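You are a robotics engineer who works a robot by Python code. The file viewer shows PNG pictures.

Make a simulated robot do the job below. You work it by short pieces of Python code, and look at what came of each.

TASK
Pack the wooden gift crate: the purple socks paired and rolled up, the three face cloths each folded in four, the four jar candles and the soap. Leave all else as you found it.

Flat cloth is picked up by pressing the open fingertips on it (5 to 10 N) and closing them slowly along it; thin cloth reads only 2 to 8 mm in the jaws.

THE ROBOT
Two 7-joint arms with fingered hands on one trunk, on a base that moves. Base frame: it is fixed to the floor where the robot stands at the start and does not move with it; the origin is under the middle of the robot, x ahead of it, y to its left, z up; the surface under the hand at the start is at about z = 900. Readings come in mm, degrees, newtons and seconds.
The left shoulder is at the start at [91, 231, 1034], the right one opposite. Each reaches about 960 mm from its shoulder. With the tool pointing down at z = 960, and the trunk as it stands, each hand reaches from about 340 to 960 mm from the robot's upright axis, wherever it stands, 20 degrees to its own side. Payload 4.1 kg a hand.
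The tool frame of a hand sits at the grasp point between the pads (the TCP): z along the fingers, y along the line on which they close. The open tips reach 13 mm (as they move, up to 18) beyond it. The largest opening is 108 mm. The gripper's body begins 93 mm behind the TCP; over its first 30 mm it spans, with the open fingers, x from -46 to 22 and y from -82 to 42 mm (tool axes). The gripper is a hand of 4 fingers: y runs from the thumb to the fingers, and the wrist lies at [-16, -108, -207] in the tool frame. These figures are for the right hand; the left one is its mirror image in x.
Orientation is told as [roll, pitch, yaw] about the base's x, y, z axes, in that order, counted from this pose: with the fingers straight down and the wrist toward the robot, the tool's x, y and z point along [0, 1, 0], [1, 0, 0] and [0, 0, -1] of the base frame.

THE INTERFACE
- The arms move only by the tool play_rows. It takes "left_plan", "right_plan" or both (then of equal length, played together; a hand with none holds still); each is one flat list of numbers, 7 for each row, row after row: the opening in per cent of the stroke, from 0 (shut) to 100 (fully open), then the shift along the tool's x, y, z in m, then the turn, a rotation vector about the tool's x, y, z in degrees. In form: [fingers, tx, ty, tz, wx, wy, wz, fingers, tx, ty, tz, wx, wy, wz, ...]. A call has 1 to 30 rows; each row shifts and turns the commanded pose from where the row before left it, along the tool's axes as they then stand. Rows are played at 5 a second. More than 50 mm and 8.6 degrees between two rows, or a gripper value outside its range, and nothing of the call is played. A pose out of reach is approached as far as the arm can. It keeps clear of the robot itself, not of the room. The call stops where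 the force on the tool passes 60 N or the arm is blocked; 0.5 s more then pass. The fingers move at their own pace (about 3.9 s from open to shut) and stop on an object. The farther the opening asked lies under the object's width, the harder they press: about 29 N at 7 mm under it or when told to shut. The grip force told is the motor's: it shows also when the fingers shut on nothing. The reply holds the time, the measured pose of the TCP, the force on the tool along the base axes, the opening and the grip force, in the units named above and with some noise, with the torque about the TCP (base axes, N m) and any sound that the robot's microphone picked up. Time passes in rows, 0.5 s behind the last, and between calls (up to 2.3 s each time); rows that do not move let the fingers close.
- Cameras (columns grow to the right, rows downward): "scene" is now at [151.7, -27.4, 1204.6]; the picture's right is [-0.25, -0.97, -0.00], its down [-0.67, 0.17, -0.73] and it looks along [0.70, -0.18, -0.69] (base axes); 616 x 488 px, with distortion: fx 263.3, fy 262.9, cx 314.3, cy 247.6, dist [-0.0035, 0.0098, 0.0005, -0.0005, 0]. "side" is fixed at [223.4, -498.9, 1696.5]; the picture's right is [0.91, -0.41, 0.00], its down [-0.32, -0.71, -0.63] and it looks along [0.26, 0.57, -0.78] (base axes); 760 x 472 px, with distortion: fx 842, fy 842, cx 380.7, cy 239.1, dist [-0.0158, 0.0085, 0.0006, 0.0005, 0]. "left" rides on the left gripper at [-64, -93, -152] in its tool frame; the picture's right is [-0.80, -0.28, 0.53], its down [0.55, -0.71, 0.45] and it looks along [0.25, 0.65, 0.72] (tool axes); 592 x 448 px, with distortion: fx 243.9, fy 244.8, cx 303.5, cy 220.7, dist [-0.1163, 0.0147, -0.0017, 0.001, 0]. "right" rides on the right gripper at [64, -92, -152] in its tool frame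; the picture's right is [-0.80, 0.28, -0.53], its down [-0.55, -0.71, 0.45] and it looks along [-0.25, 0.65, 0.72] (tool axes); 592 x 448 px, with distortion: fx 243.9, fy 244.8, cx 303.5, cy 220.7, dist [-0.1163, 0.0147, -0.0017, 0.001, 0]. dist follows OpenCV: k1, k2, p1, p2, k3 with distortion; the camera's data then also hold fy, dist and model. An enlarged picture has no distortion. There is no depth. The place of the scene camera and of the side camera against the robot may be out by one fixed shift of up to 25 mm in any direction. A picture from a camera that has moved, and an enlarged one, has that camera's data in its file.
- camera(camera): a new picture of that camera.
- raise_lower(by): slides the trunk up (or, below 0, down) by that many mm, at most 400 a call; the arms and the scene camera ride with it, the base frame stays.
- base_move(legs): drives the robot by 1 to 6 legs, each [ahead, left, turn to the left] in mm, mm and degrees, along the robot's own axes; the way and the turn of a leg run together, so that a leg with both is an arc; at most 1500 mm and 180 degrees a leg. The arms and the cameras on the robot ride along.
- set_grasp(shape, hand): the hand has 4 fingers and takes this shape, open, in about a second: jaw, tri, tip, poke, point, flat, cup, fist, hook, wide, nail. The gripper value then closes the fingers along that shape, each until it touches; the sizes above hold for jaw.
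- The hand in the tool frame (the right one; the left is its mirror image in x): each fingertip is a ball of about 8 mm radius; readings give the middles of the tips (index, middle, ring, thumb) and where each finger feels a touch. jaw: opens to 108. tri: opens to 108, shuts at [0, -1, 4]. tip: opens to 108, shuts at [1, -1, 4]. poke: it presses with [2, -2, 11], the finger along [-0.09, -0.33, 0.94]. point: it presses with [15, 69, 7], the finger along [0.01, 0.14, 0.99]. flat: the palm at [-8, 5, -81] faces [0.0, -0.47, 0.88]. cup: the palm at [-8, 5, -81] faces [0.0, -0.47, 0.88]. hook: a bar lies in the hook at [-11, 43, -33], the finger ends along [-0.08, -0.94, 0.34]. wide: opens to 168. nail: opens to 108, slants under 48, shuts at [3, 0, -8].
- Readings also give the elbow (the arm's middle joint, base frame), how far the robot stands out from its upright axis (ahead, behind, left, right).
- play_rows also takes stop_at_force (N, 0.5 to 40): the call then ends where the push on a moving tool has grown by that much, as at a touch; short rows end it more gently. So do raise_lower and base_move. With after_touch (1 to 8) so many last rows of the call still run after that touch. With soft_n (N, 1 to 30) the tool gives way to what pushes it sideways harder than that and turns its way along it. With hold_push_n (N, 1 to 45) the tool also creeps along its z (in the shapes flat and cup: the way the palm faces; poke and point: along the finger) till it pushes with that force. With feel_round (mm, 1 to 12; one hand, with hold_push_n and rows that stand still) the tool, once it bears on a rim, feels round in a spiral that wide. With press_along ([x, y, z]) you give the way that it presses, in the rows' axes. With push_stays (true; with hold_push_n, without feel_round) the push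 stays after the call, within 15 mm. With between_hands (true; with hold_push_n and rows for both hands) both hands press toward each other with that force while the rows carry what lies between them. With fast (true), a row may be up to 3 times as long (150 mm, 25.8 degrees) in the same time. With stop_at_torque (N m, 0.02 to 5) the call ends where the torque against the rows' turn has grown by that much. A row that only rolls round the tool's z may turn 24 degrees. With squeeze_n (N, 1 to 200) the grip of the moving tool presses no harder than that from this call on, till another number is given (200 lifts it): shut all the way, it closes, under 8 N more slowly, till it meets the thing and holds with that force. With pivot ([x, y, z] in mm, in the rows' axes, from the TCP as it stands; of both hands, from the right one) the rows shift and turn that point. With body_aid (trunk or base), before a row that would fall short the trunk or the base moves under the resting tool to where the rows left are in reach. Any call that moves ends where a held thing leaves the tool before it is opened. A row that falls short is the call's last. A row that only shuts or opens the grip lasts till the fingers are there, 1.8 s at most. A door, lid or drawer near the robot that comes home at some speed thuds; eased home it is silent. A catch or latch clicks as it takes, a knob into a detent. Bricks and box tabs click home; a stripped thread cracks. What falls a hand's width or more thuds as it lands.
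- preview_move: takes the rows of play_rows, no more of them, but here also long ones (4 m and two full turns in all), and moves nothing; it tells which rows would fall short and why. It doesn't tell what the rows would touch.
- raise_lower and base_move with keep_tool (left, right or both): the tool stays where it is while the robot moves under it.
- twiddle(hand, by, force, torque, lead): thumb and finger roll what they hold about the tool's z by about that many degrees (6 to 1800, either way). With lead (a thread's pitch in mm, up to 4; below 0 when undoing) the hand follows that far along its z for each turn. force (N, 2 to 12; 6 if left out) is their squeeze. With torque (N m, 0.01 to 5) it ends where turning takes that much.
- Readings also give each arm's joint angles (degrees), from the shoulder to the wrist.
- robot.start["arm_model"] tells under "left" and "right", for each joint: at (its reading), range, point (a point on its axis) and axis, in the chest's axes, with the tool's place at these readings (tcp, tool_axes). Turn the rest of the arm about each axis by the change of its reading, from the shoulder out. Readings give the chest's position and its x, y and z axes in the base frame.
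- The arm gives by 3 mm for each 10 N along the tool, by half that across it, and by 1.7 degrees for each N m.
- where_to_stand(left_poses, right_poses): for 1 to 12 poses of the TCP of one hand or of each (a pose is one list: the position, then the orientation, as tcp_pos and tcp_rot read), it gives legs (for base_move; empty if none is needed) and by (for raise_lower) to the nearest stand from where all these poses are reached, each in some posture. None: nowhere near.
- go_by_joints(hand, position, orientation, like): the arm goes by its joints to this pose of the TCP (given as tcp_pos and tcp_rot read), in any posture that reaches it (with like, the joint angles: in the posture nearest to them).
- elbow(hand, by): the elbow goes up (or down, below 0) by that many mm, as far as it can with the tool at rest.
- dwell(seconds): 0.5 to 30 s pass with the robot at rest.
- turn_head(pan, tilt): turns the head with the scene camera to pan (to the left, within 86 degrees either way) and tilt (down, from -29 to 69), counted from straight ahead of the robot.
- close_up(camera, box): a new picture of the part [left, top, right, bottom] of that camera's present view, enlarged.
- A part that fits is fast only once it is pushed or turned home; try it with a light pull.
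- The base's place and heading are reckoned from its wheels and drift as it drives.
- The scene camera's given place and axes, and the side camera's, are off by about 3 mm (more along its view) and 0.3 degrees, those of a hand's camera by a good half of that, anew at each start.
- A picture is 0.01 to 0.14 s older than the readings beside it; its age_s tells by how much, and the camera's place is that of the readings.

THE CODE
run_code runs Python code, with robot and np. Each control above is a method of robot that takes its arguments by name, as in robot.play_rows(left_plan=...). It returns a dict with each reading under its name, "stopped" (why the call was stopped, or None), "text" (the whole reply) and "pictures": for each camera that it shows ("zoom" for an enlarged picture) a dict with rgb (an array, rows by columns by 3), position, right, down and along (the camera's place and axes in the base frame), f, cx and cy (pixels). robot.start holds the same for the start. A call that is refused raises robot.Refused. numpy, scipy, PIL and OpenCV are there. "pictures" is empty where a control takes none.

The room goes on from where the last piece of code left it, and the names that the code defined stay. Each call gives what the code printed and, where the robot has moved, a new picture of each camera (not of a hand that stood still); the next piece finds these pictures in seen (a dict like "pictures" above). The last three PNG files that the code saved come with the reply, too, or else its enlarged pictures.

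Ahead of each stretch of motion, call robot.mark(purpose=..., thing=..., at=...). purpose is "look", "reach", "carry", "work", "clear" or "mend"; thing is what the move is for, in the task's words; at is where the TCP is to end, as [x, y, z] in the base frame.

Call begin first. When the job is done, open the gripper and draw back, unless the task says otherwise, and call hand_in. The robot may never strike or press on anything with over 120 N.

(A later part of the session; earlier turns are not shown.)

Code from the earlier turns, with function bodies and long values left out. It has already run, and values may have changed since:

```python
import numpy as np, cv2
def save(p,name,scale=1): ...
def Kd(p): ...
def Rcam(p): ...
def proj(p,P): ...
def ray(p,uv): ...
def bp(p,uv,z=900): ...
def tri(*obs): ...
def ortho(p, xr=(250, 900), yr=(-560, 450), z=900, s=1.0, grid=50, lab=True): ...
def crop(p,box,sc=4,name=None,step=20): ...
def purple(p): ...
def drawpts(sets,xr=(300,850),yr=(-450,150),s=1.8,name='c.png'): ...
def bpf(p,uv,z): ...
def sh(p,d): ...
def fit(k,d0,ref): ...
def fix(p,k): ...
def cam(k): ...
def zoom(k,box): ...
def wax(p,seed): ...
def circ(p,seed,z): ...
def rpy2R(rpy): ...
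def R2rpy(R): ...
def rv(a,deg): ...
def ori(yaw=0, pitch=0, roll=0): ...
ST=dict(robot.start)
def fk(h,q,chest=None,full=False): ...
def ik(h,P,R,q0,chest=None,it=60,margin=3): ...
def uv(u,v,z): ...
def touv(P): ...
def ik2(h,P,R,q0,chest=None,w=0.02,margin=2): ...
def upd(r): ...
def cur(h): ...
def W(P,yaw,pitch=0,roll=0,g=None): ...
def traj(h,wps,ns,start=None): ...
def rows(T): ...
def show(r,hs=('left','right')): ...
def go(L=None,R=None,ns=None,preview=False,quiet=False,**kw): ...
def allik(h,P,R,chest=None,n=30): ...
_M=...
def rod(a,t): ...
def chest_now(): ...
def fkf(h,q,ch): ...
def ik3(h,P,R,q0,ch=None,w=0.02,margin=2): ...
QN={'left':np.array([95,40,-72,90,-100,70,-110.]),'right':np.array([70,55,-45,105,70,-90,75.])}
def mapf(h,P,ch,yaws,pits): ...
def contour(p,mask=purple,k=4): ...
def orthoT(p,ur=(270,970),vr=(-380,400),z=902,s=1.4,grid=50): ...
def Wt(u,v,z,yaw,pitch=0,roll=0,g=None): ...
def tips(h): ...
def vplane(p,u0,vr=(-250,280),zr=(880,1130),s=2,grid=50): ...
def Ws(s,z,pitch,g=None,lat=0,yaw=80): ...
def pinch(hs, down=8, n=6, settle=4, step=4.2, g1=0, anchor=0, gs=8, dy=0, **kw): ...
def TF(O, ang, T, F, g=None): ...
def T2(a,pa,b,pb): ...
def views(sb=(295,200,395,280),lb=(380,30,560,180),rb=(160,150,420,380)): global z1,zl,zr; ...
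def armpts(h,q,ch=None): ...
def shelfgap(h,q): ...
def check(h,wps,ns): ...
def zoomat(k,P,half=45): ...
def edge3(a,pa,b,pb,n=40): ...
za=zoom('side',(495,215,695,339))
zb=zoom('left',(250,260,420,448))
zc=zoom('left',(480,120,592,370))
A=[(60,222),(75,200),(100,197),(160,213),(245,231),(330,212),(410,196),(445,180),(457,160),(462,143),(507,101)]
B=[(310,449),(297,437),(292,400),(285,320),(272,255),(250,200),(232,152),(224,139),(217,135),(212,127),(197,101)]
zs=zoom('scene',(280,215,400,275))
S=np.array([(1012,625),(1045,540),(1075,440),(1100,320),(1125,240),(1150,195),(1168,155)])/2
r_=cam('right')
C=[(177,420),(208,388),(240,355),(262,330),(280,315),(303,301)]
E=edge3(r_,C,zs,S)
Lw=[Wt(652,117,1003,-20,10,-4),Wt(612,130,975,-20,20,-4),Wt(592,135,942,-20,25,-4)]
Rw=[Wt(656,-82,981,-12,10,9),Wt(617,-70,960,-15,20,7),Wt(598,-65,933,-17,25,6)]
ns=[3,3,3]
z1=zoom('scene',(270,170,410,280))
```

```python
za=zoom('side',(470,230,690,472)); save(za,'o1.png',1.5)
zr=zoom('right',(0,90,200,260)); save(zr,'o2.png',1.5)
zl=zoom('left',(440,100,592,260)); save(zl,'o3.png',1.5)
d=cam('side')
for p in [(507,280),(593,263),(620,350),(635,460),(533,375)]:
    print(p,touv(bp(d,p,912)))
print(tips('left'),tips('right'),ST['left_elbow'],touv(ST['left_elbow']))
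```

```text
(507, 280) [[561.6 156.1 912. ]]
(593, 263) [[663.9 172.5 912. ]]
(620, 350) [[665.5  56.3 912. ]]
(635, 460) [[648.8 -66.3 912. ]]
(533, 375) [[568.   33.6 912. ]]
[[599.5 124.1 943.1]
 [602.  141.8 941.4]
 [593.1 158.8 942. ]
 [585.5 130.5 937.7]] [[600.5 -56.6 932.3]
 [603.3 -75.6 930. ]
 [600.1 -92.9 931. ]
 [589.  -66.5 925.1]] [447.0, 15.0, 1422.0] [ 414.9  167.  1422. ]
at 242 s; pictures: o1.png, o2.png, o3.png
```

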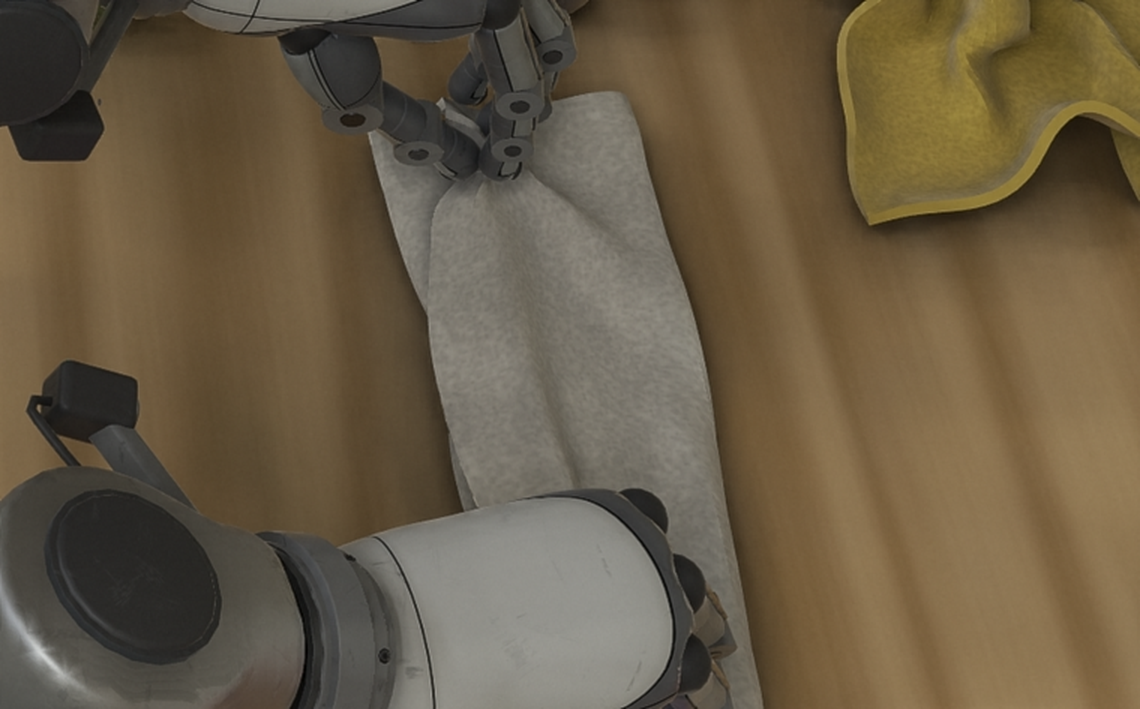

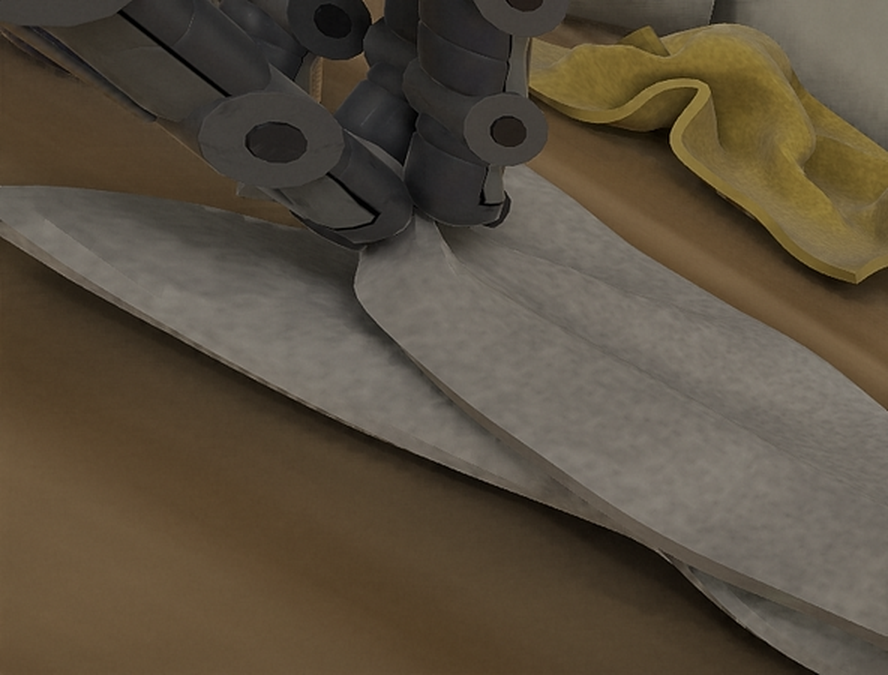

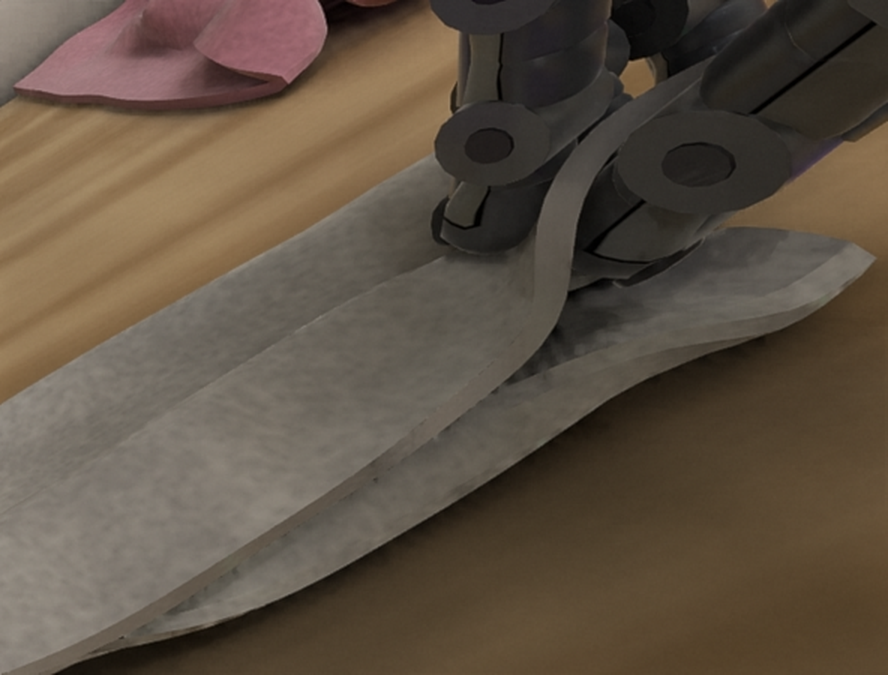

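```python
Lw=[Wt(584,133,940,-20,20,-4,g=12),Wt(570,133,941,-20,14,-3,g=36),Wt(562,130,975,-12,5,0,g=48)]
Rw=[Wt(590,-66,931,-17,22,6,g=12),Wt(573,-66,931,-17,18,5,g=38),Wt(563,-70,965,-17,12,3,g=50)]
go(L=Lw,R=Rw,ns=[3,4,3],preview=True)
ch=chest_now()
for P in [(612,45,915),(680,670,940),(680,560,940),(680,450,940),(610,670,950),(610,560,935),(610,450,935),(680,560,1030),(600,450,1130)]:
    mapf('left',uv(*P),ch,[-45,-20,0,20,45,70,90],[-20,0,25])
```

```text
left max step 16.6 max turn 5.8
right max step 16.9 max turn 2.7
every row is in reach
left fingertips at the last pose, as now bent (base frame): [[580.0, -77.0, 970.0], [586.0, -60.0, 969.0], [582.0, -42.0, 973.0], [568.0, -67.0, 970.0]]
right fingertips at the last pose, as now bent (base frame): [[513.0, -250.0, 961.0], [508.0, -268.0, 959.0], [499.0, -284.0, 963.0], [498.0, -255.0, 957.0]]
left [612.  45. 915.]  yaw:  -45  -20    0   20   45   70   90
      pitch  -20                 21   51   46   41   35   31   29
      pitch    0                 37   29   33   33   26   19   13
      pitch   25                  2    2   16   21   14    4    .
left [680. 670. 940.]  yaw:  -45  -20    0   20   45   70   90
      pitch  -20                  .    .    .    .    .    .    .
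      pitch    0                  .    .    .   25   33   11    .
      pitch   25                  .   29   28    6   22   25    .
left [680. 560. 940.]  yaw:  -45  -20    0   20   45   70   90
      pitch  -20                  .    .    .   19   30   27   21
      pitch    0                  .    .   21   51   48   39   18
      pitch   25                 22   36    5    4   22   31    .
left [680. 450. 940.]  yaw:  -45  -20    0   20   45   70   90
      pitch  -20                  .    .   17   41   46   39   34
      pitch    0                  .    9   48   41   44   33   25
      pitch   25                 29   17    .    7   25   22    6
left [610. 670. 950.]  yaw:  -45  -20    0   20   45   70   90
      pitch  -20                  .    .    .    7   32   30   26
      pitch    0                  4    .    2   40   50   45   33
      pitch   25                 20   33   20    2   15   32   27
left [610. 560. 935.]  yaw:  -45  -20    0   20   45   70   90
      pitch  -20                  .    .    7   32   52   44   39
      pitch    0                  2    .   36   43   42   38   30
      pitch   25                 23   32    2    2   17   25   18
left [610. 450. 935.]  yaw:  -45  -20    0   20   45   70   90
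      pitch  -20                  .    2   28   52   48   41   36
      pitch    0                  .   25   39   35   40   31   25
      pitch   25                 31   13    .    2   23   18   13
left [ 680.  560. 1030.]  yaw:  -45  -20    0   20   45   70   90
      pitch  -20                  .    .    .   22   37   34   29
      pitch    0                  .    .   20   50   46   33   24
      pitch   25                 18   40   15   11   24   25   17
left [ 600.  450. 1130.]  yaw:  -45  -20    0   20   45   70   90
      pitch  -20                  .    3   26   38   32   26   23
      pitch    0                  .   14   45   42   28   20   16
      pitch   25                  4   31   18   19   18   13    7
at 242 s; pictures: scene, side
```

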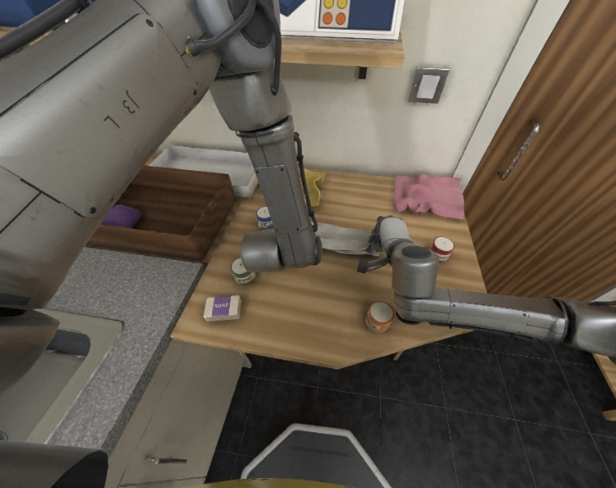

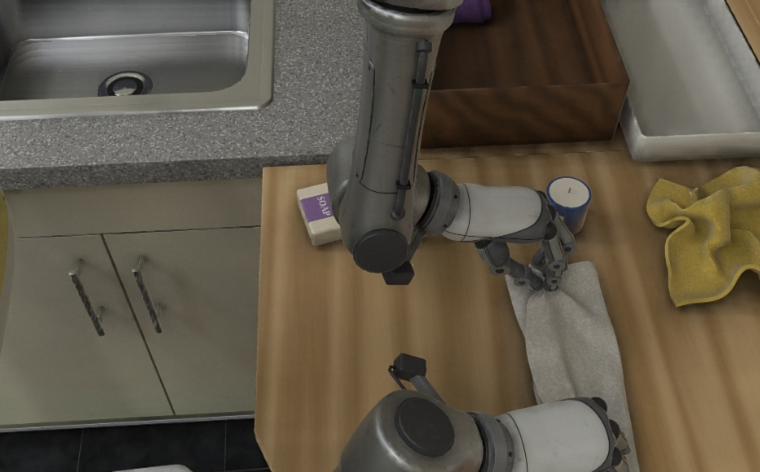

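```python
Rw=[Wt(590,-66,932,-17,22,6,g=12),Wt(573,-66,934,-17,17,5,g=38),Wt(563,-70,968,-17,12,3,g=50)]
robot.mark(purpose='clear',thing='white face cloth',at=uv(562,130,975).tolist())
r=go(L=Lw,R=Rw,ns=[3,5,3])
za=zoom('side',(470,230,690,472)); save(za,'o1.png',1.5)
```

```text
t 244.5 stopped: None
  left pos [574.1, -68.2, 974.1] uv [562.8 132.3] rot [-0.5, -4.9, -12.4] F [-0.3, -0.1, -1.1] open 49.3 grip 0.1 q [ 120   21 -140  110 -136   43  -33]
  right pos [506.4, -257.5, 967.0] uv [563.9 -68.8] rot [2.8, -12.0, -16.9] F [-0.3, 1.4, -1.1] open 52.6 grip 0.1 q [ 48  46 -75 126   7 -84  93]
  | left joints allow a turn about the tool's z of: [140.0, -360.0] | right joints allow a turn about the tool's z of: [40.0, -100.0]
at 245 s; pictures: scene, right, left, side, o1.png
```

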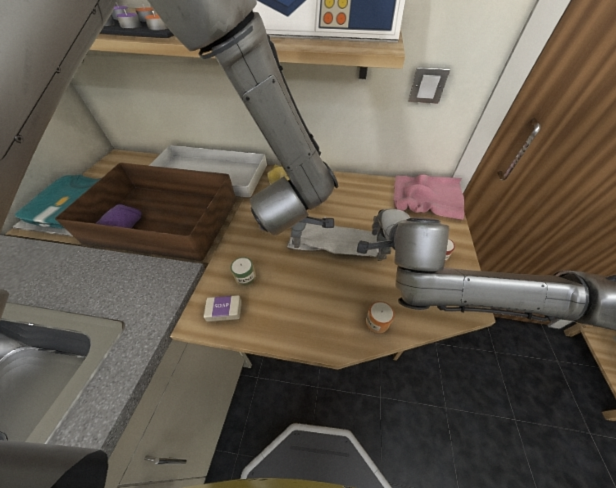

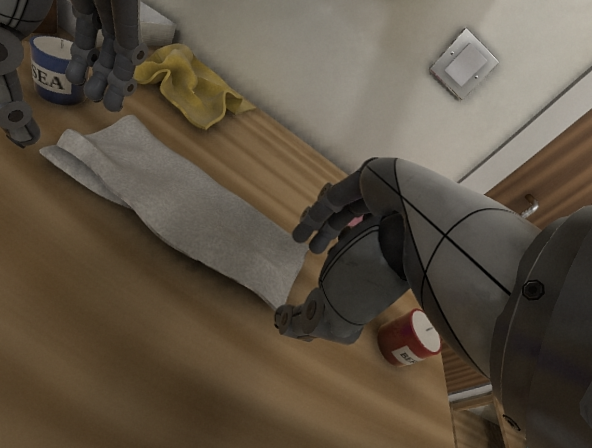

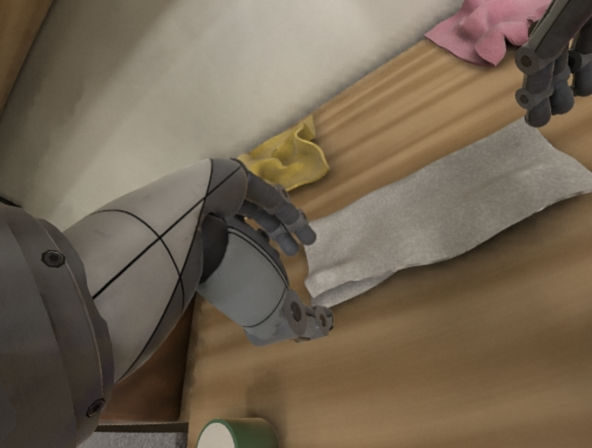

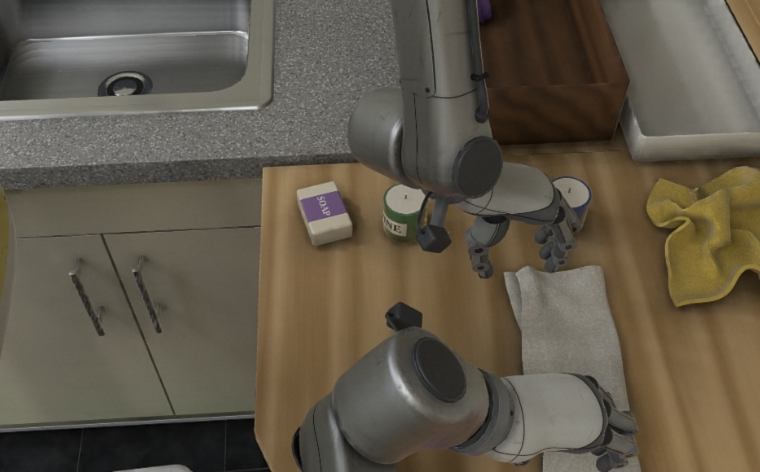

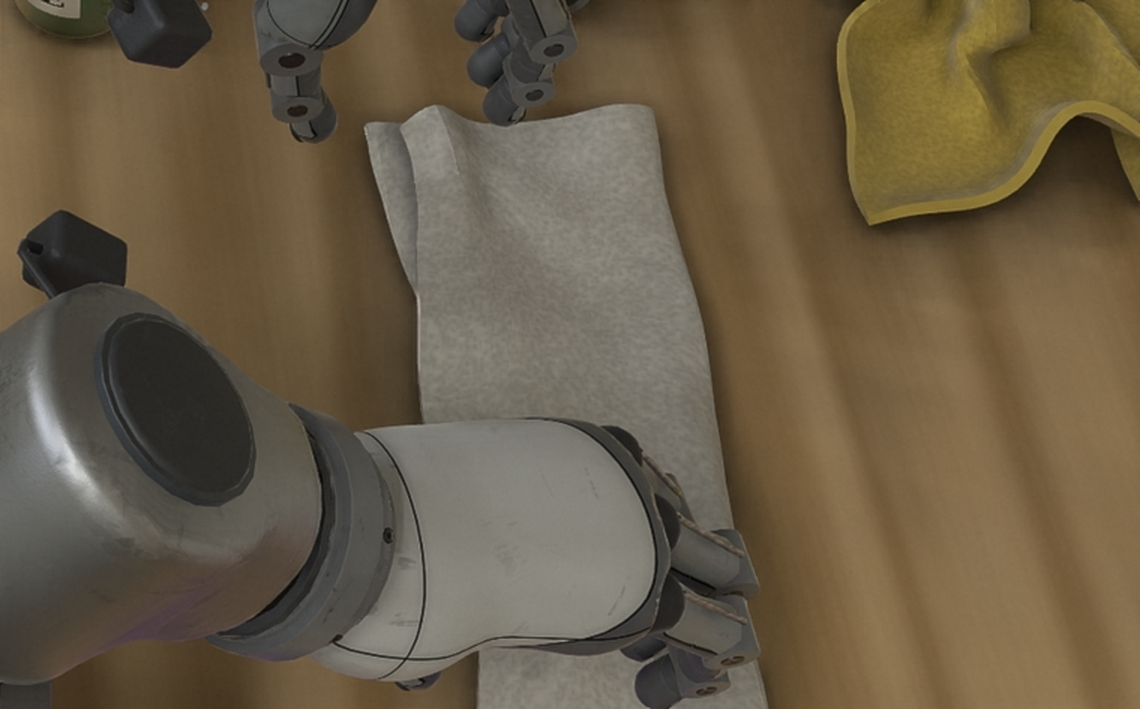

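```python
zs=zoom('scene',(280,205,400,275)); crop(zs,(0,0,616,488),1.8,'o1.png',50)
zr=zoom('right',(20,90,170,220)); save(zr,'o2.png',1.5)
zl=zoom('left',(470,100,592,230)); save(zl,'o3.png',1.5)
```

```text
at 245 s; pictures: o1.png, o2.png, o3.png
```

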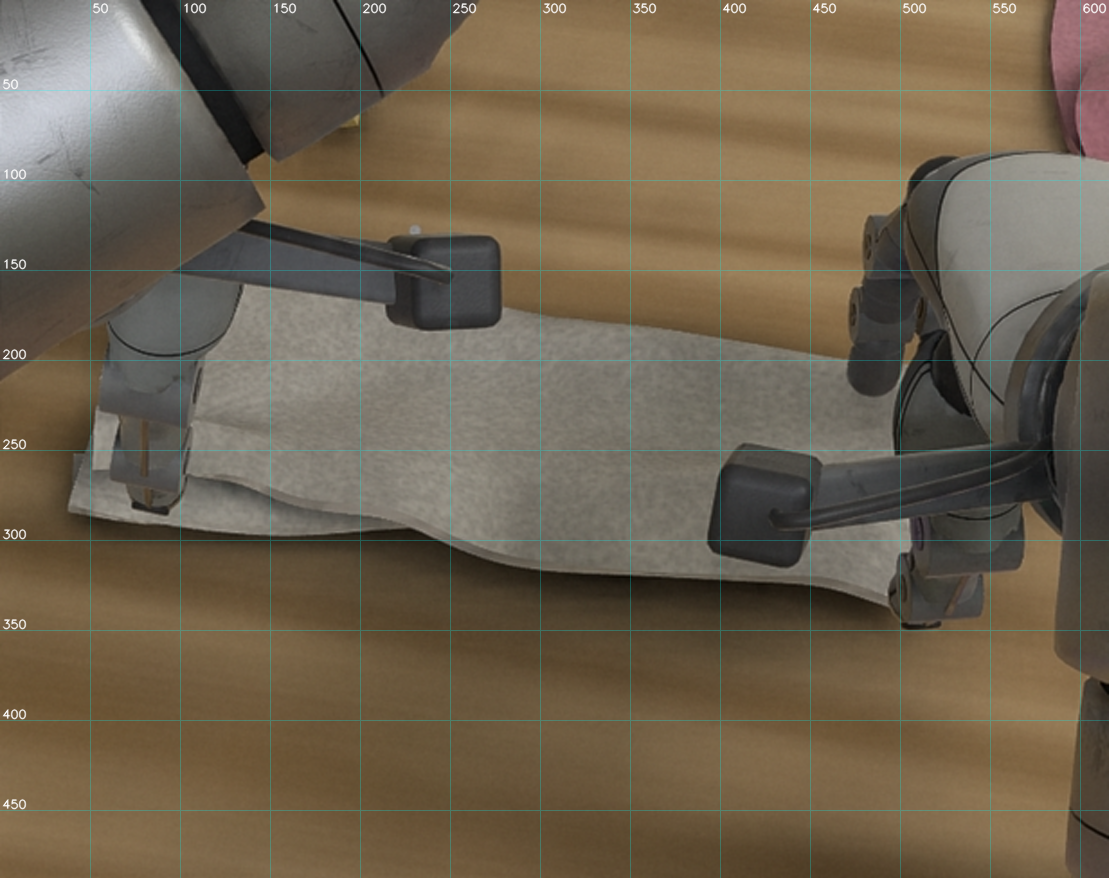

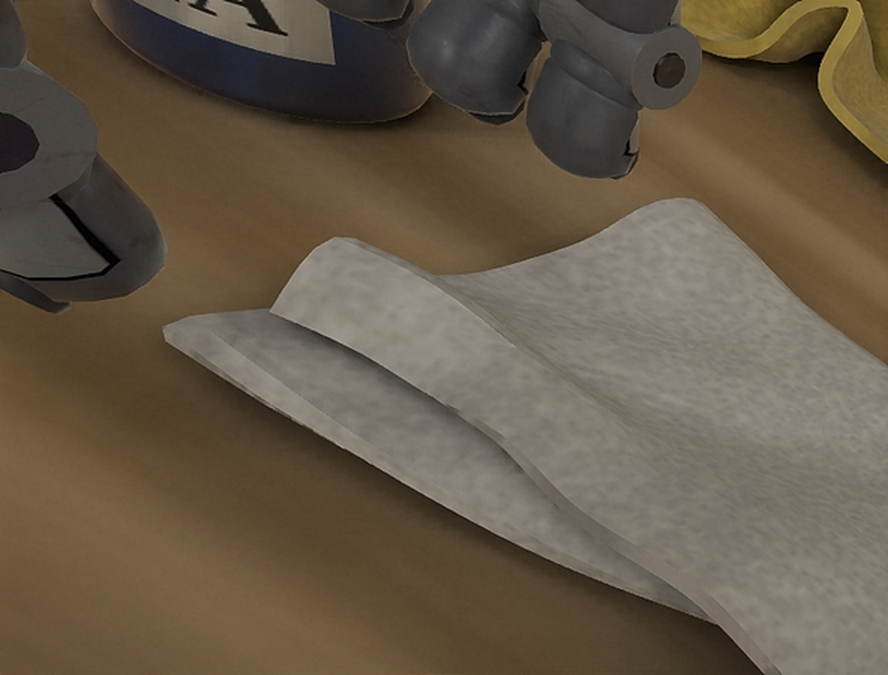

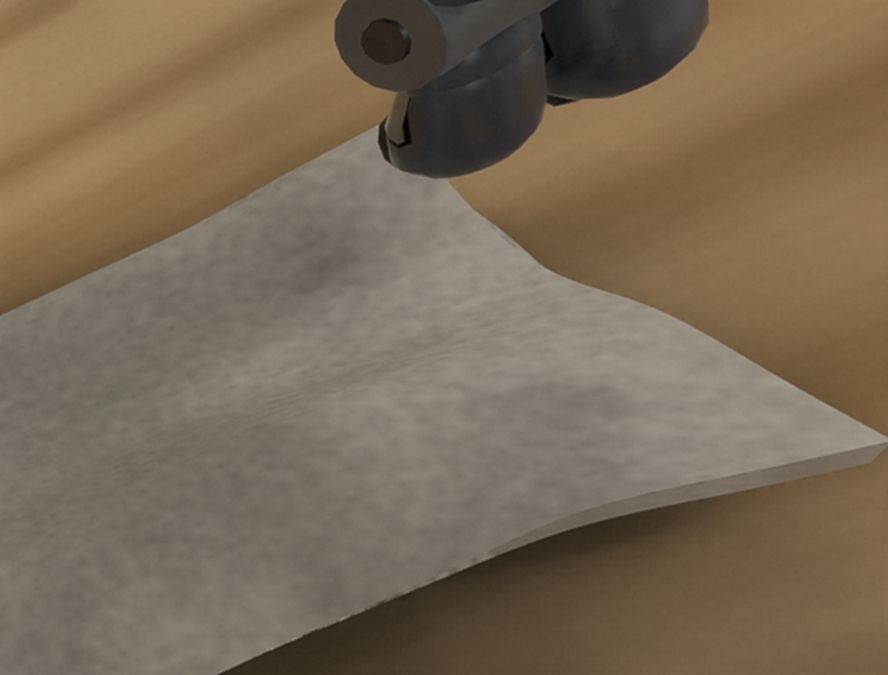

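```python
s=cam('scene'); d=cam('side'); l=cam('left'); r_=cam('right')
print('near-left low',T2(za,(365/1.5,124/1.5),zr,(164/1.5,330/1.5)))
print('hump',T2(za,(437/1.5,105/1.5),zr,(342/1.5,238/1.5)))
print('hump foot',T2(za,(400/1.5,127/1.5),zr,(271/1.5,312/1.5)))
print('far-left',T2(za,(640/1.5,105/1.5),zr,(685/1.5,199/1.5)))
print('near-right',touv(bp(zl,(886/1.5,440/1.5),912)),touv(bp(zl,(886/1.5,440/1.5),920)))
print('right edge mid',touv(bp(zl,(548/1.5,268/1.5),910)),touv(bp(r_,(298,277),910)),touv(bp(r_,(305,247),915)))
o1=orthoT(d,(500,720),(-140,220),912,2.5); o2=orthoT(l,(500,720),(-140,220),912,2.5); o3=orthoT(r_,(500,720),(-140,220),912,2.5)
save(o1,'o1.png'); save(o2,'o2.png'); save(o3,'o3.png')
```

```text
near-left low ([559.8, 167.0, 911.9], [0.0, 0.0])
hump ([585.1, 162.5, 927.5], [0.0, 0.0])
hump foot ([572.3, 162.5, 914.8], [0.1, 0.1])
far-left ([666.9, 165.8, 915.6], [0.3, 0.3])
near-right [[555.4 -91.7 912. ]] [[552. -86. 920.]]
right edge mid [[607.1 -92.  910. ]] [[607.8 -91.1 910. ]] [[648.6 -86.1 915. ]]
at 245 s; pictures: o1.png, o2.png, o3.png
```

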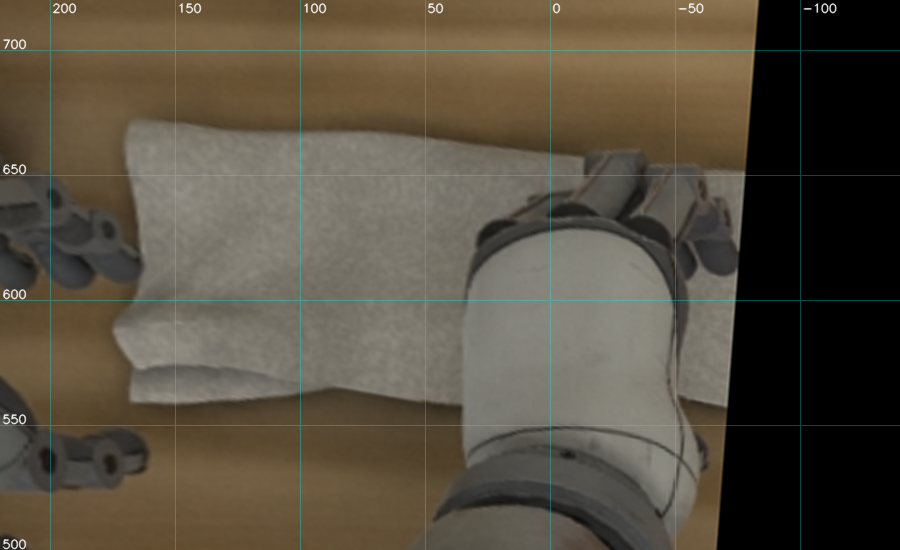

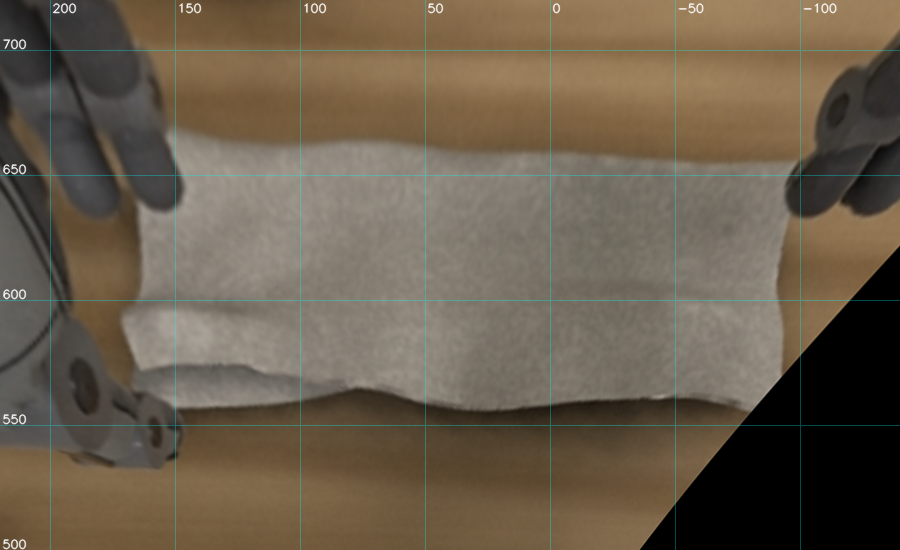

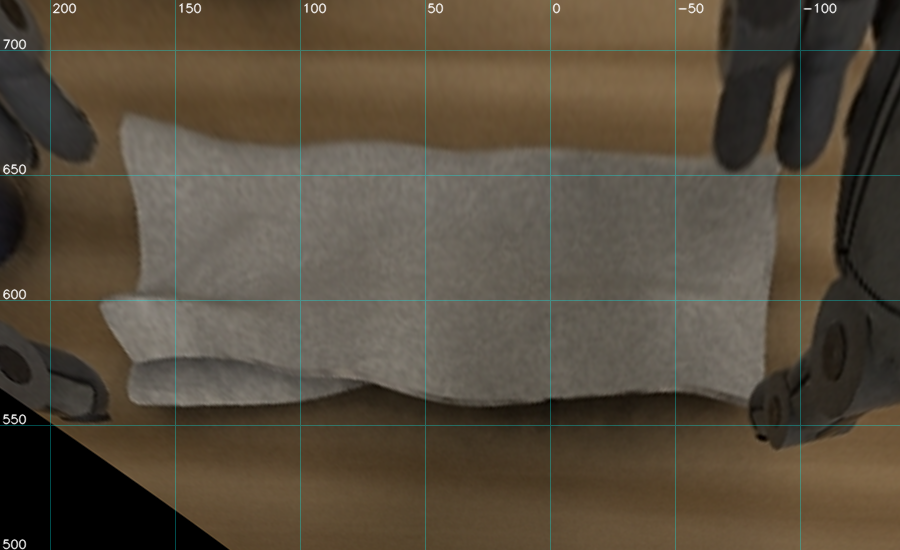

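```python
Lw=[Wt(585,95,990,25,2,0,g=56),Wt(606,45,965,60,1,0,g=59),Wt(610,37,924,68,1.5,0,g=59)]
Rw=[Wt(580,-170,1015,-18,10,2,g=50),Wt(640,-290,1020,-20,8,0,g=50),Wt(665,-325,1010,-20,8,0,g=50)]
ns=[6,6,3]
go(L=Lw,R=Rw,ns=ns,preview=True); check('left',Lw,ns)
def check2(h,start,wps,ns,q=None):
    T=traj(h,wps,ns,start=start); q=np.array(QN[h] if q is None else q,float); out=[]; mg=[]
    rg=_M[h][5]
    for w in T[::2].tolist()+[T[-1].tolist()]:
        q,ep,er=ik3(h,np.array(w[:3]),ori(*w[3:6]),q,w=0.05); out.append(int(shelfgap(h,q))); mg.append(int(min((q-rg[:,0]).min(),(rg[:,1]-q).min())) if ep<2 and er<1 else -99)
    print(h,'gap',out,'\n   margin',mg)
Cw=[Wt(590,70,1040,68,4),Wt(570,260,1120,70,10),Wt(575,400,1125,70,15),Wt(655,560,1050,70,20),Wt(678,710,1030,70,22),Wt(678,690,1005,70,22),Wt(678,625,940,70,22)]
check2('left',Wt(610,37,918,68,1.5,0,0),Cw,[4,5,4,5,4,2,4])
```

```text
left max step 18.5 max turn 8.2
right max step 24.8 max turn 0.8
every row is in reach
left fingertips at the last pose, as now bent (base frame): [[607.0, -147.0, 920.0], [591.0, -139.0, 920.0], [573.0, -132.0, 924.0], [571.0, -204.0, 919.0]]
right fingertips at the last pose, as now bent (base frame): [[549.0, -536.0, 1011.0], [543.0, -554.0, 1011.0], [537.0, -571.0, 1015.0], [481.0, -524.0, 1002.0]]
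left shelf/wall gap [173, 155, 121, 91, 71, 58, 58, 84, 91]
left gap [98, 55, 7, 4, 12, 18, 20, 10, -19, -15, -8, 1, 26, 66, 89, 89] 
   margin [15, 13, 10, 11, 13, 16, 18, 20, 24, 25, 28, 30, 31, 33, 34, 34]
at 245 s; pictures: scene, side
```

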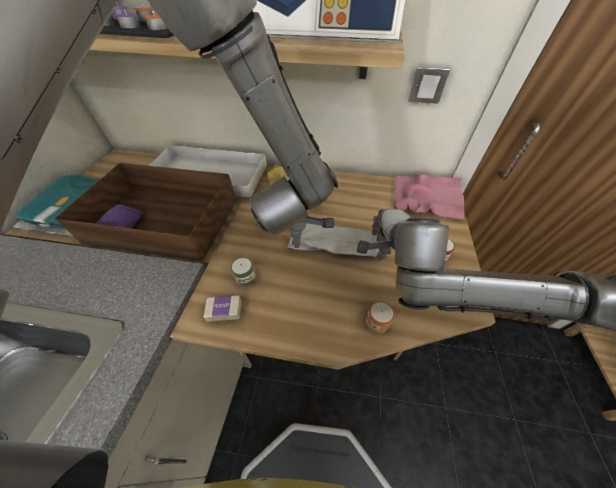

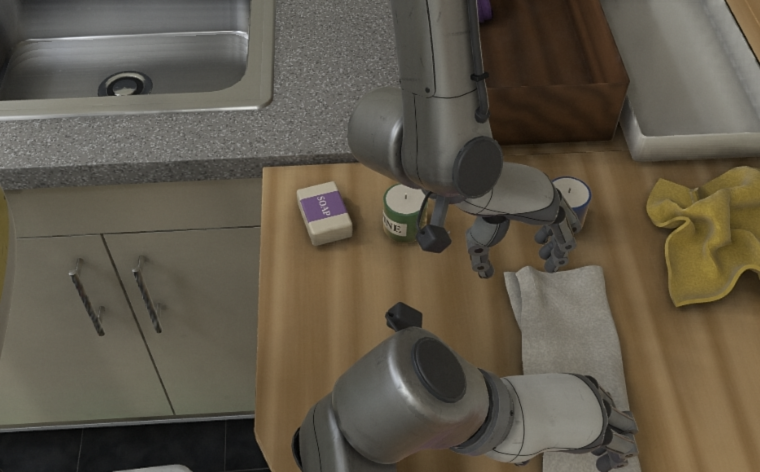

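```python
def gapat(u,v,z,yaw,pit,roll=0,h='left'):
    q,ep,er=ik3(h,uv(u,v,z),ori(yaw,pit,roll),np.array(QN[h],float)); rg=_M[h][5]
    return (int(shelfgap(h,q)), int(min((q-rg[:,0]).min(),(rg[:,1]-q).min())) if ep<2 and er<1 else -99)
for P in [(678,710,1025),(678,710,1050),(678,600,1025),(620,600,1050),(555,610,1025),(570,400,1120),(540,400,1120)]:
    print(P)
    for yaw in (70,45):
        for roll in (0,-12):
            print('   yaw',yaw,'roll',roll,[(p,gapat(*P,yaw,p,roll)) for p in (0,15,25,35)])
```

```text
(678, 710, 1025)
   yaw 70 roll 0 [(0, (2, 9)), (15, (-4, 27)), (25, (13, 31)), (35, (44, 31))]
   yaw 70 roll -12 [(0, (28, 35)), (15, (20, 38)), (25, (32, 29)), (35, (58, 23))]
   yaw 45 roll 0 [(0, (35, 31)), (15, (35, 38)), (25, (47, 24)), (35, (71, 14))]
   yaw 45 roll -12 [(0, (74, 41)), (15, (71, 35)), (25, (80, 16)), (35, (100, 4))]
(678, 710, 1050)
   yaw 70 roll 0 [(0, (-11, 12)), (15, (-23, 29)), (25, (-10, 34)), (35, (19, 31))]
   yaw 70 roll -12 [(0, (21, 36)), (15, (7, 38)), (25, (12, 30)), (35, (35, 23))]
   yaw 45 roll 0 [(0, (25, 32)), (15, (27, 39)), (25, (34, 25)), (35, (53, 14))]
   yaw 45 roll -12 [(0, (63, 42)), (15, (65, 36)), (25, (70, 18)), (35, (85, 5))]
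(678, 600, 1025)
   yaw 70 roll 0 [(0, (-24, 36)), (15, (-8, 32)), (25, (16, 29)), (35, (47, 25))]
   yaw 70 roll -12 [(0, (5, 43)), (15, (10, 36)), (25, (30, 30)), (35, (60, 25))]
   yaw 45 roll 0 [(0, (7, 50)), (15, (21, 33)), (25, (41, 23)), (35, (70, 16))]
   yaw 45 roll -12 [(0, (44, 50)), (15, (56, 27)), (25, (73, 14)), (35, (99, 6))]
(620, 600, 1050)
   yaw 70 roll 0 [(0, (11, 33)), (15, (3, 27)), (25, (13, 23)), (35, (38, 19))]
   yaw 70 roll -12 [(0, (48, 39)), (15, (41, 31)), (25, (47, 26)), (35, (65, 21))]
   yaw 45 roll 0 [(0, (52, 46)), (15, (62, 31)), (25, (74, 21)), (35, (94, 13))]
   yaw 45 roll -12 [(0, (90, 48)), (15, (101, 25)), (25, (113, 13)), (35, (131, 3))]
(555, 610, 1025)
   yaw 70 roll 0 [(0, (70, 34)), (15, (66, 26)), (25, (75, 21)), (35, (95, 16))]
   yaw 70 roll -12 [(0, (108, 40)), (15, (105, 30)), (25, (112, 23)), (35, (128, 17))]
   yaw 45 roll 0 [(0, (112, 46)), (15, (125, 27)), (25, (140, 16)), (35, (160, 8))]
   yaw 45 roll -12 [(0, (151, 44)), (15, (164, 21)), (25, (179, 8)), (35, (195, 2))]
(570, 400, 1120)
   yaw 70 roll 0 [(0, (35, 19)), (15, (22, 15)), (25, (19, 12)), (35, (22, 9))]
   yaw 70 roll -12 [(0, (72, 21)), (15, (62, 16)), (25, (59, 12)), (35, (63, 10))]
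   yaw 45 roll 0 [(0, (79, 25)), (15, (90, 19)), (25, (98, 15)), (35, (107, 11))]
   yaw 45 roll -12 [(0, (117, 30)), (15, (131, 21)), (25, (141, 15)), (35, (149, 11))]
(540, 400, 1120)
   yaw 70 roll 0 [(0, (60, 19)), (15, (49, 14)), (25, (45, 12)), (35, (49, 9))]
   yaw 70 roll -12 [(0, (99, 20)), (15, (89, 15)), (25, (86, 12)), (35, (90, 9))]
   yaw 45 roll 0 [(0, (106, 24)), (15, (117, 17)), (25, (125, 13)), (35, (134, 10))]
   yaw 45 roll -12 [(0, (145, 29)), (15, (159, 19)), (25, (168, 13)), (35, (177, 9))]
at 245 s; pictures: none, as the robot has not moved
```

```python
Lw=[Wt(585,95,990,25,2,-3,g=56),Wt(606,45,965,60,1,-7,g=59),Wt(612,37,925,68,1.5,-8,g=59)]
robot.mark(purpose='reach',thing='white face cloth',at=uv(612,37,918).tolist())
r=go(L=Lw,R=Rw,ns=[6,6,3])
print(tips('left'))
za=zoom('side',(470,230,690,472)); save(za,'o1.png',1.5)
```

```text
t 248.0 stopped: None
  left pos [586.9, -174.9, 925.7] uv [611.3  36.4] rot [-8.0, -1.7, 67.7] F [0.7, 0.4, 2.9] open 63.7 grip 0.1 q [  98    7 -119   58  -84   84  -26]
  right pos [513.2, -532.9, 1009.9] uv [ 664.5 -325.2] rot [0.1, -7.9, -19.9] F [-1.1, 2.4, 0.2] open 52.7 grip 0.0 q [ 48  75 -66 114  31 -53  75]
  | left joints allow a turn about the tool's z of: [220.0, -220.0] | right joints allow a turn about the tool's z of: [120.0, -40.0]
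[[622.7  75.5 924.9]
 [604.9  76.2 921.2]
 [585.4  76.9 922.8]
 [606.4  -3.  921.2]]
at 248 s; pictures: scene, right, left, side, o1.png
```

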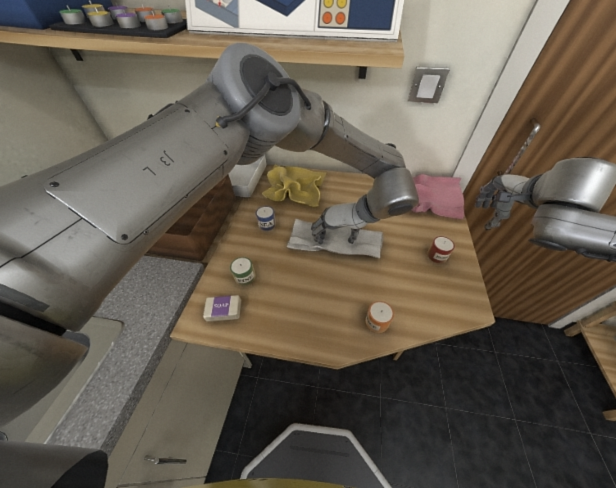

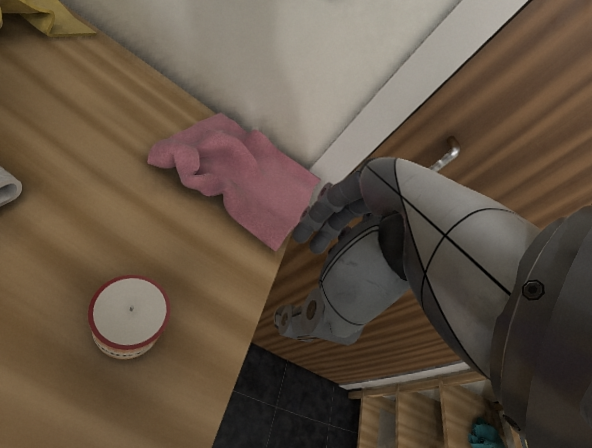

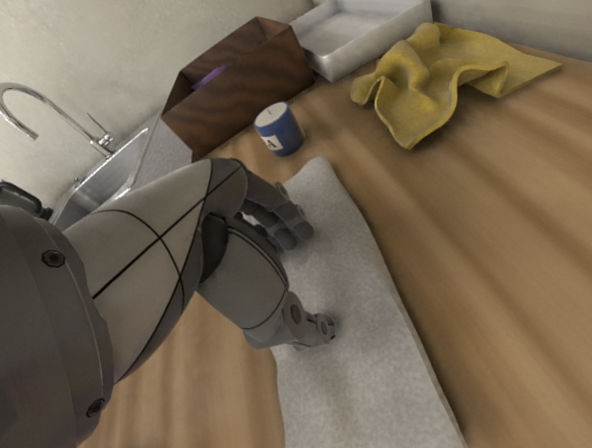

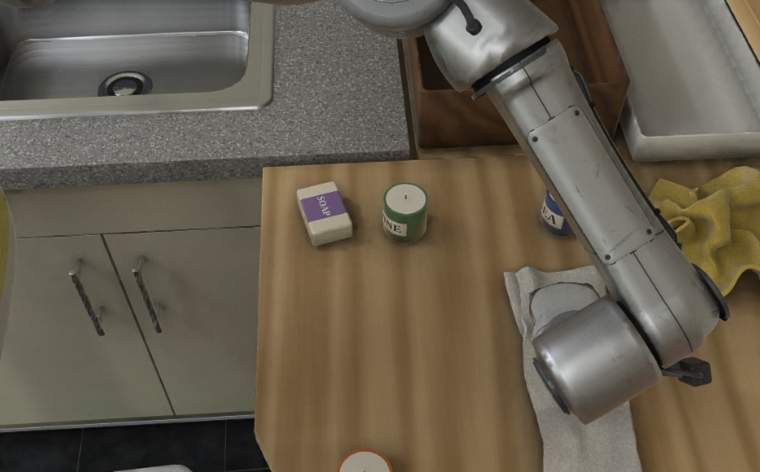

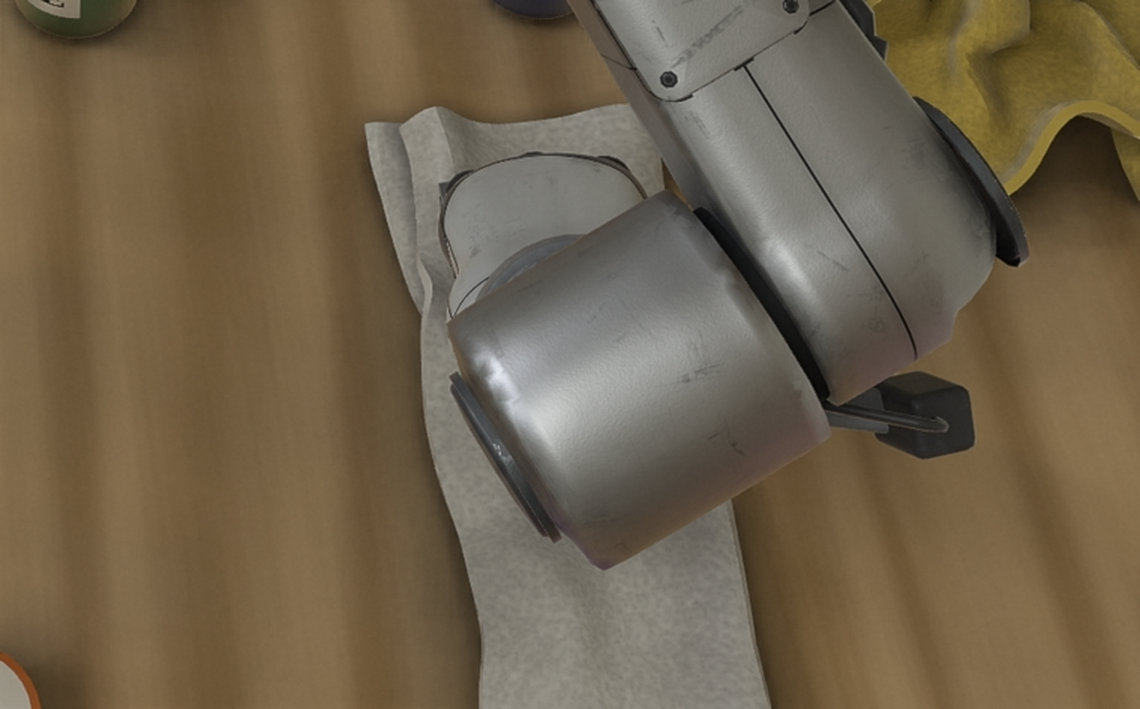

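```python
zr=zoom('right',(0,150,80,220)); save(zr,'o2.png',1.3)
robot.mark(purpose='work',thing='white face cloth',at=uv(612,37,918).tolist())
r=pinch(['left'],down=4,n=6,settle=3,squeeze_n=11)
z1=zoom('scene',(275,190,395,280)); save(z1,'o1.png',1.7)
zl=zoom('left',(230,150,450,400)); save(zl,'o3.png',1.4)
```

```text
t 254.1 stopped: None
  left pos [587.3, -174.9, 921.7] uv [611.7  36.5] rot [-8.0, -1.7, 67.6] F [-0.3, -0.7, 6.0] open 20.5 grip 10.9 q [  98    7 -119   57  -85   84  -26]
  | left_mean force: [-0.09, -0.3, 5.64] | right_mean force: [0.16, 3.28, -0.84] | left joints allow a turn about the tool's z of: [220.0, -220.0]
  tips left [[-7.7, 15.0, 3.0], [10.1, 19.6, 2.8], [27.0, 16.9, 1.0], [-1.6, -10.6, 1.6]] [[620.4, 51.2, 920.2], [602.9, 56.6, 918.1], [585.8, 54.6, 917.5], [613.1, 25.9, 920.0]]
at 254 s; pictures: scene, left, side, o2.png, o1.png, o3.png
```

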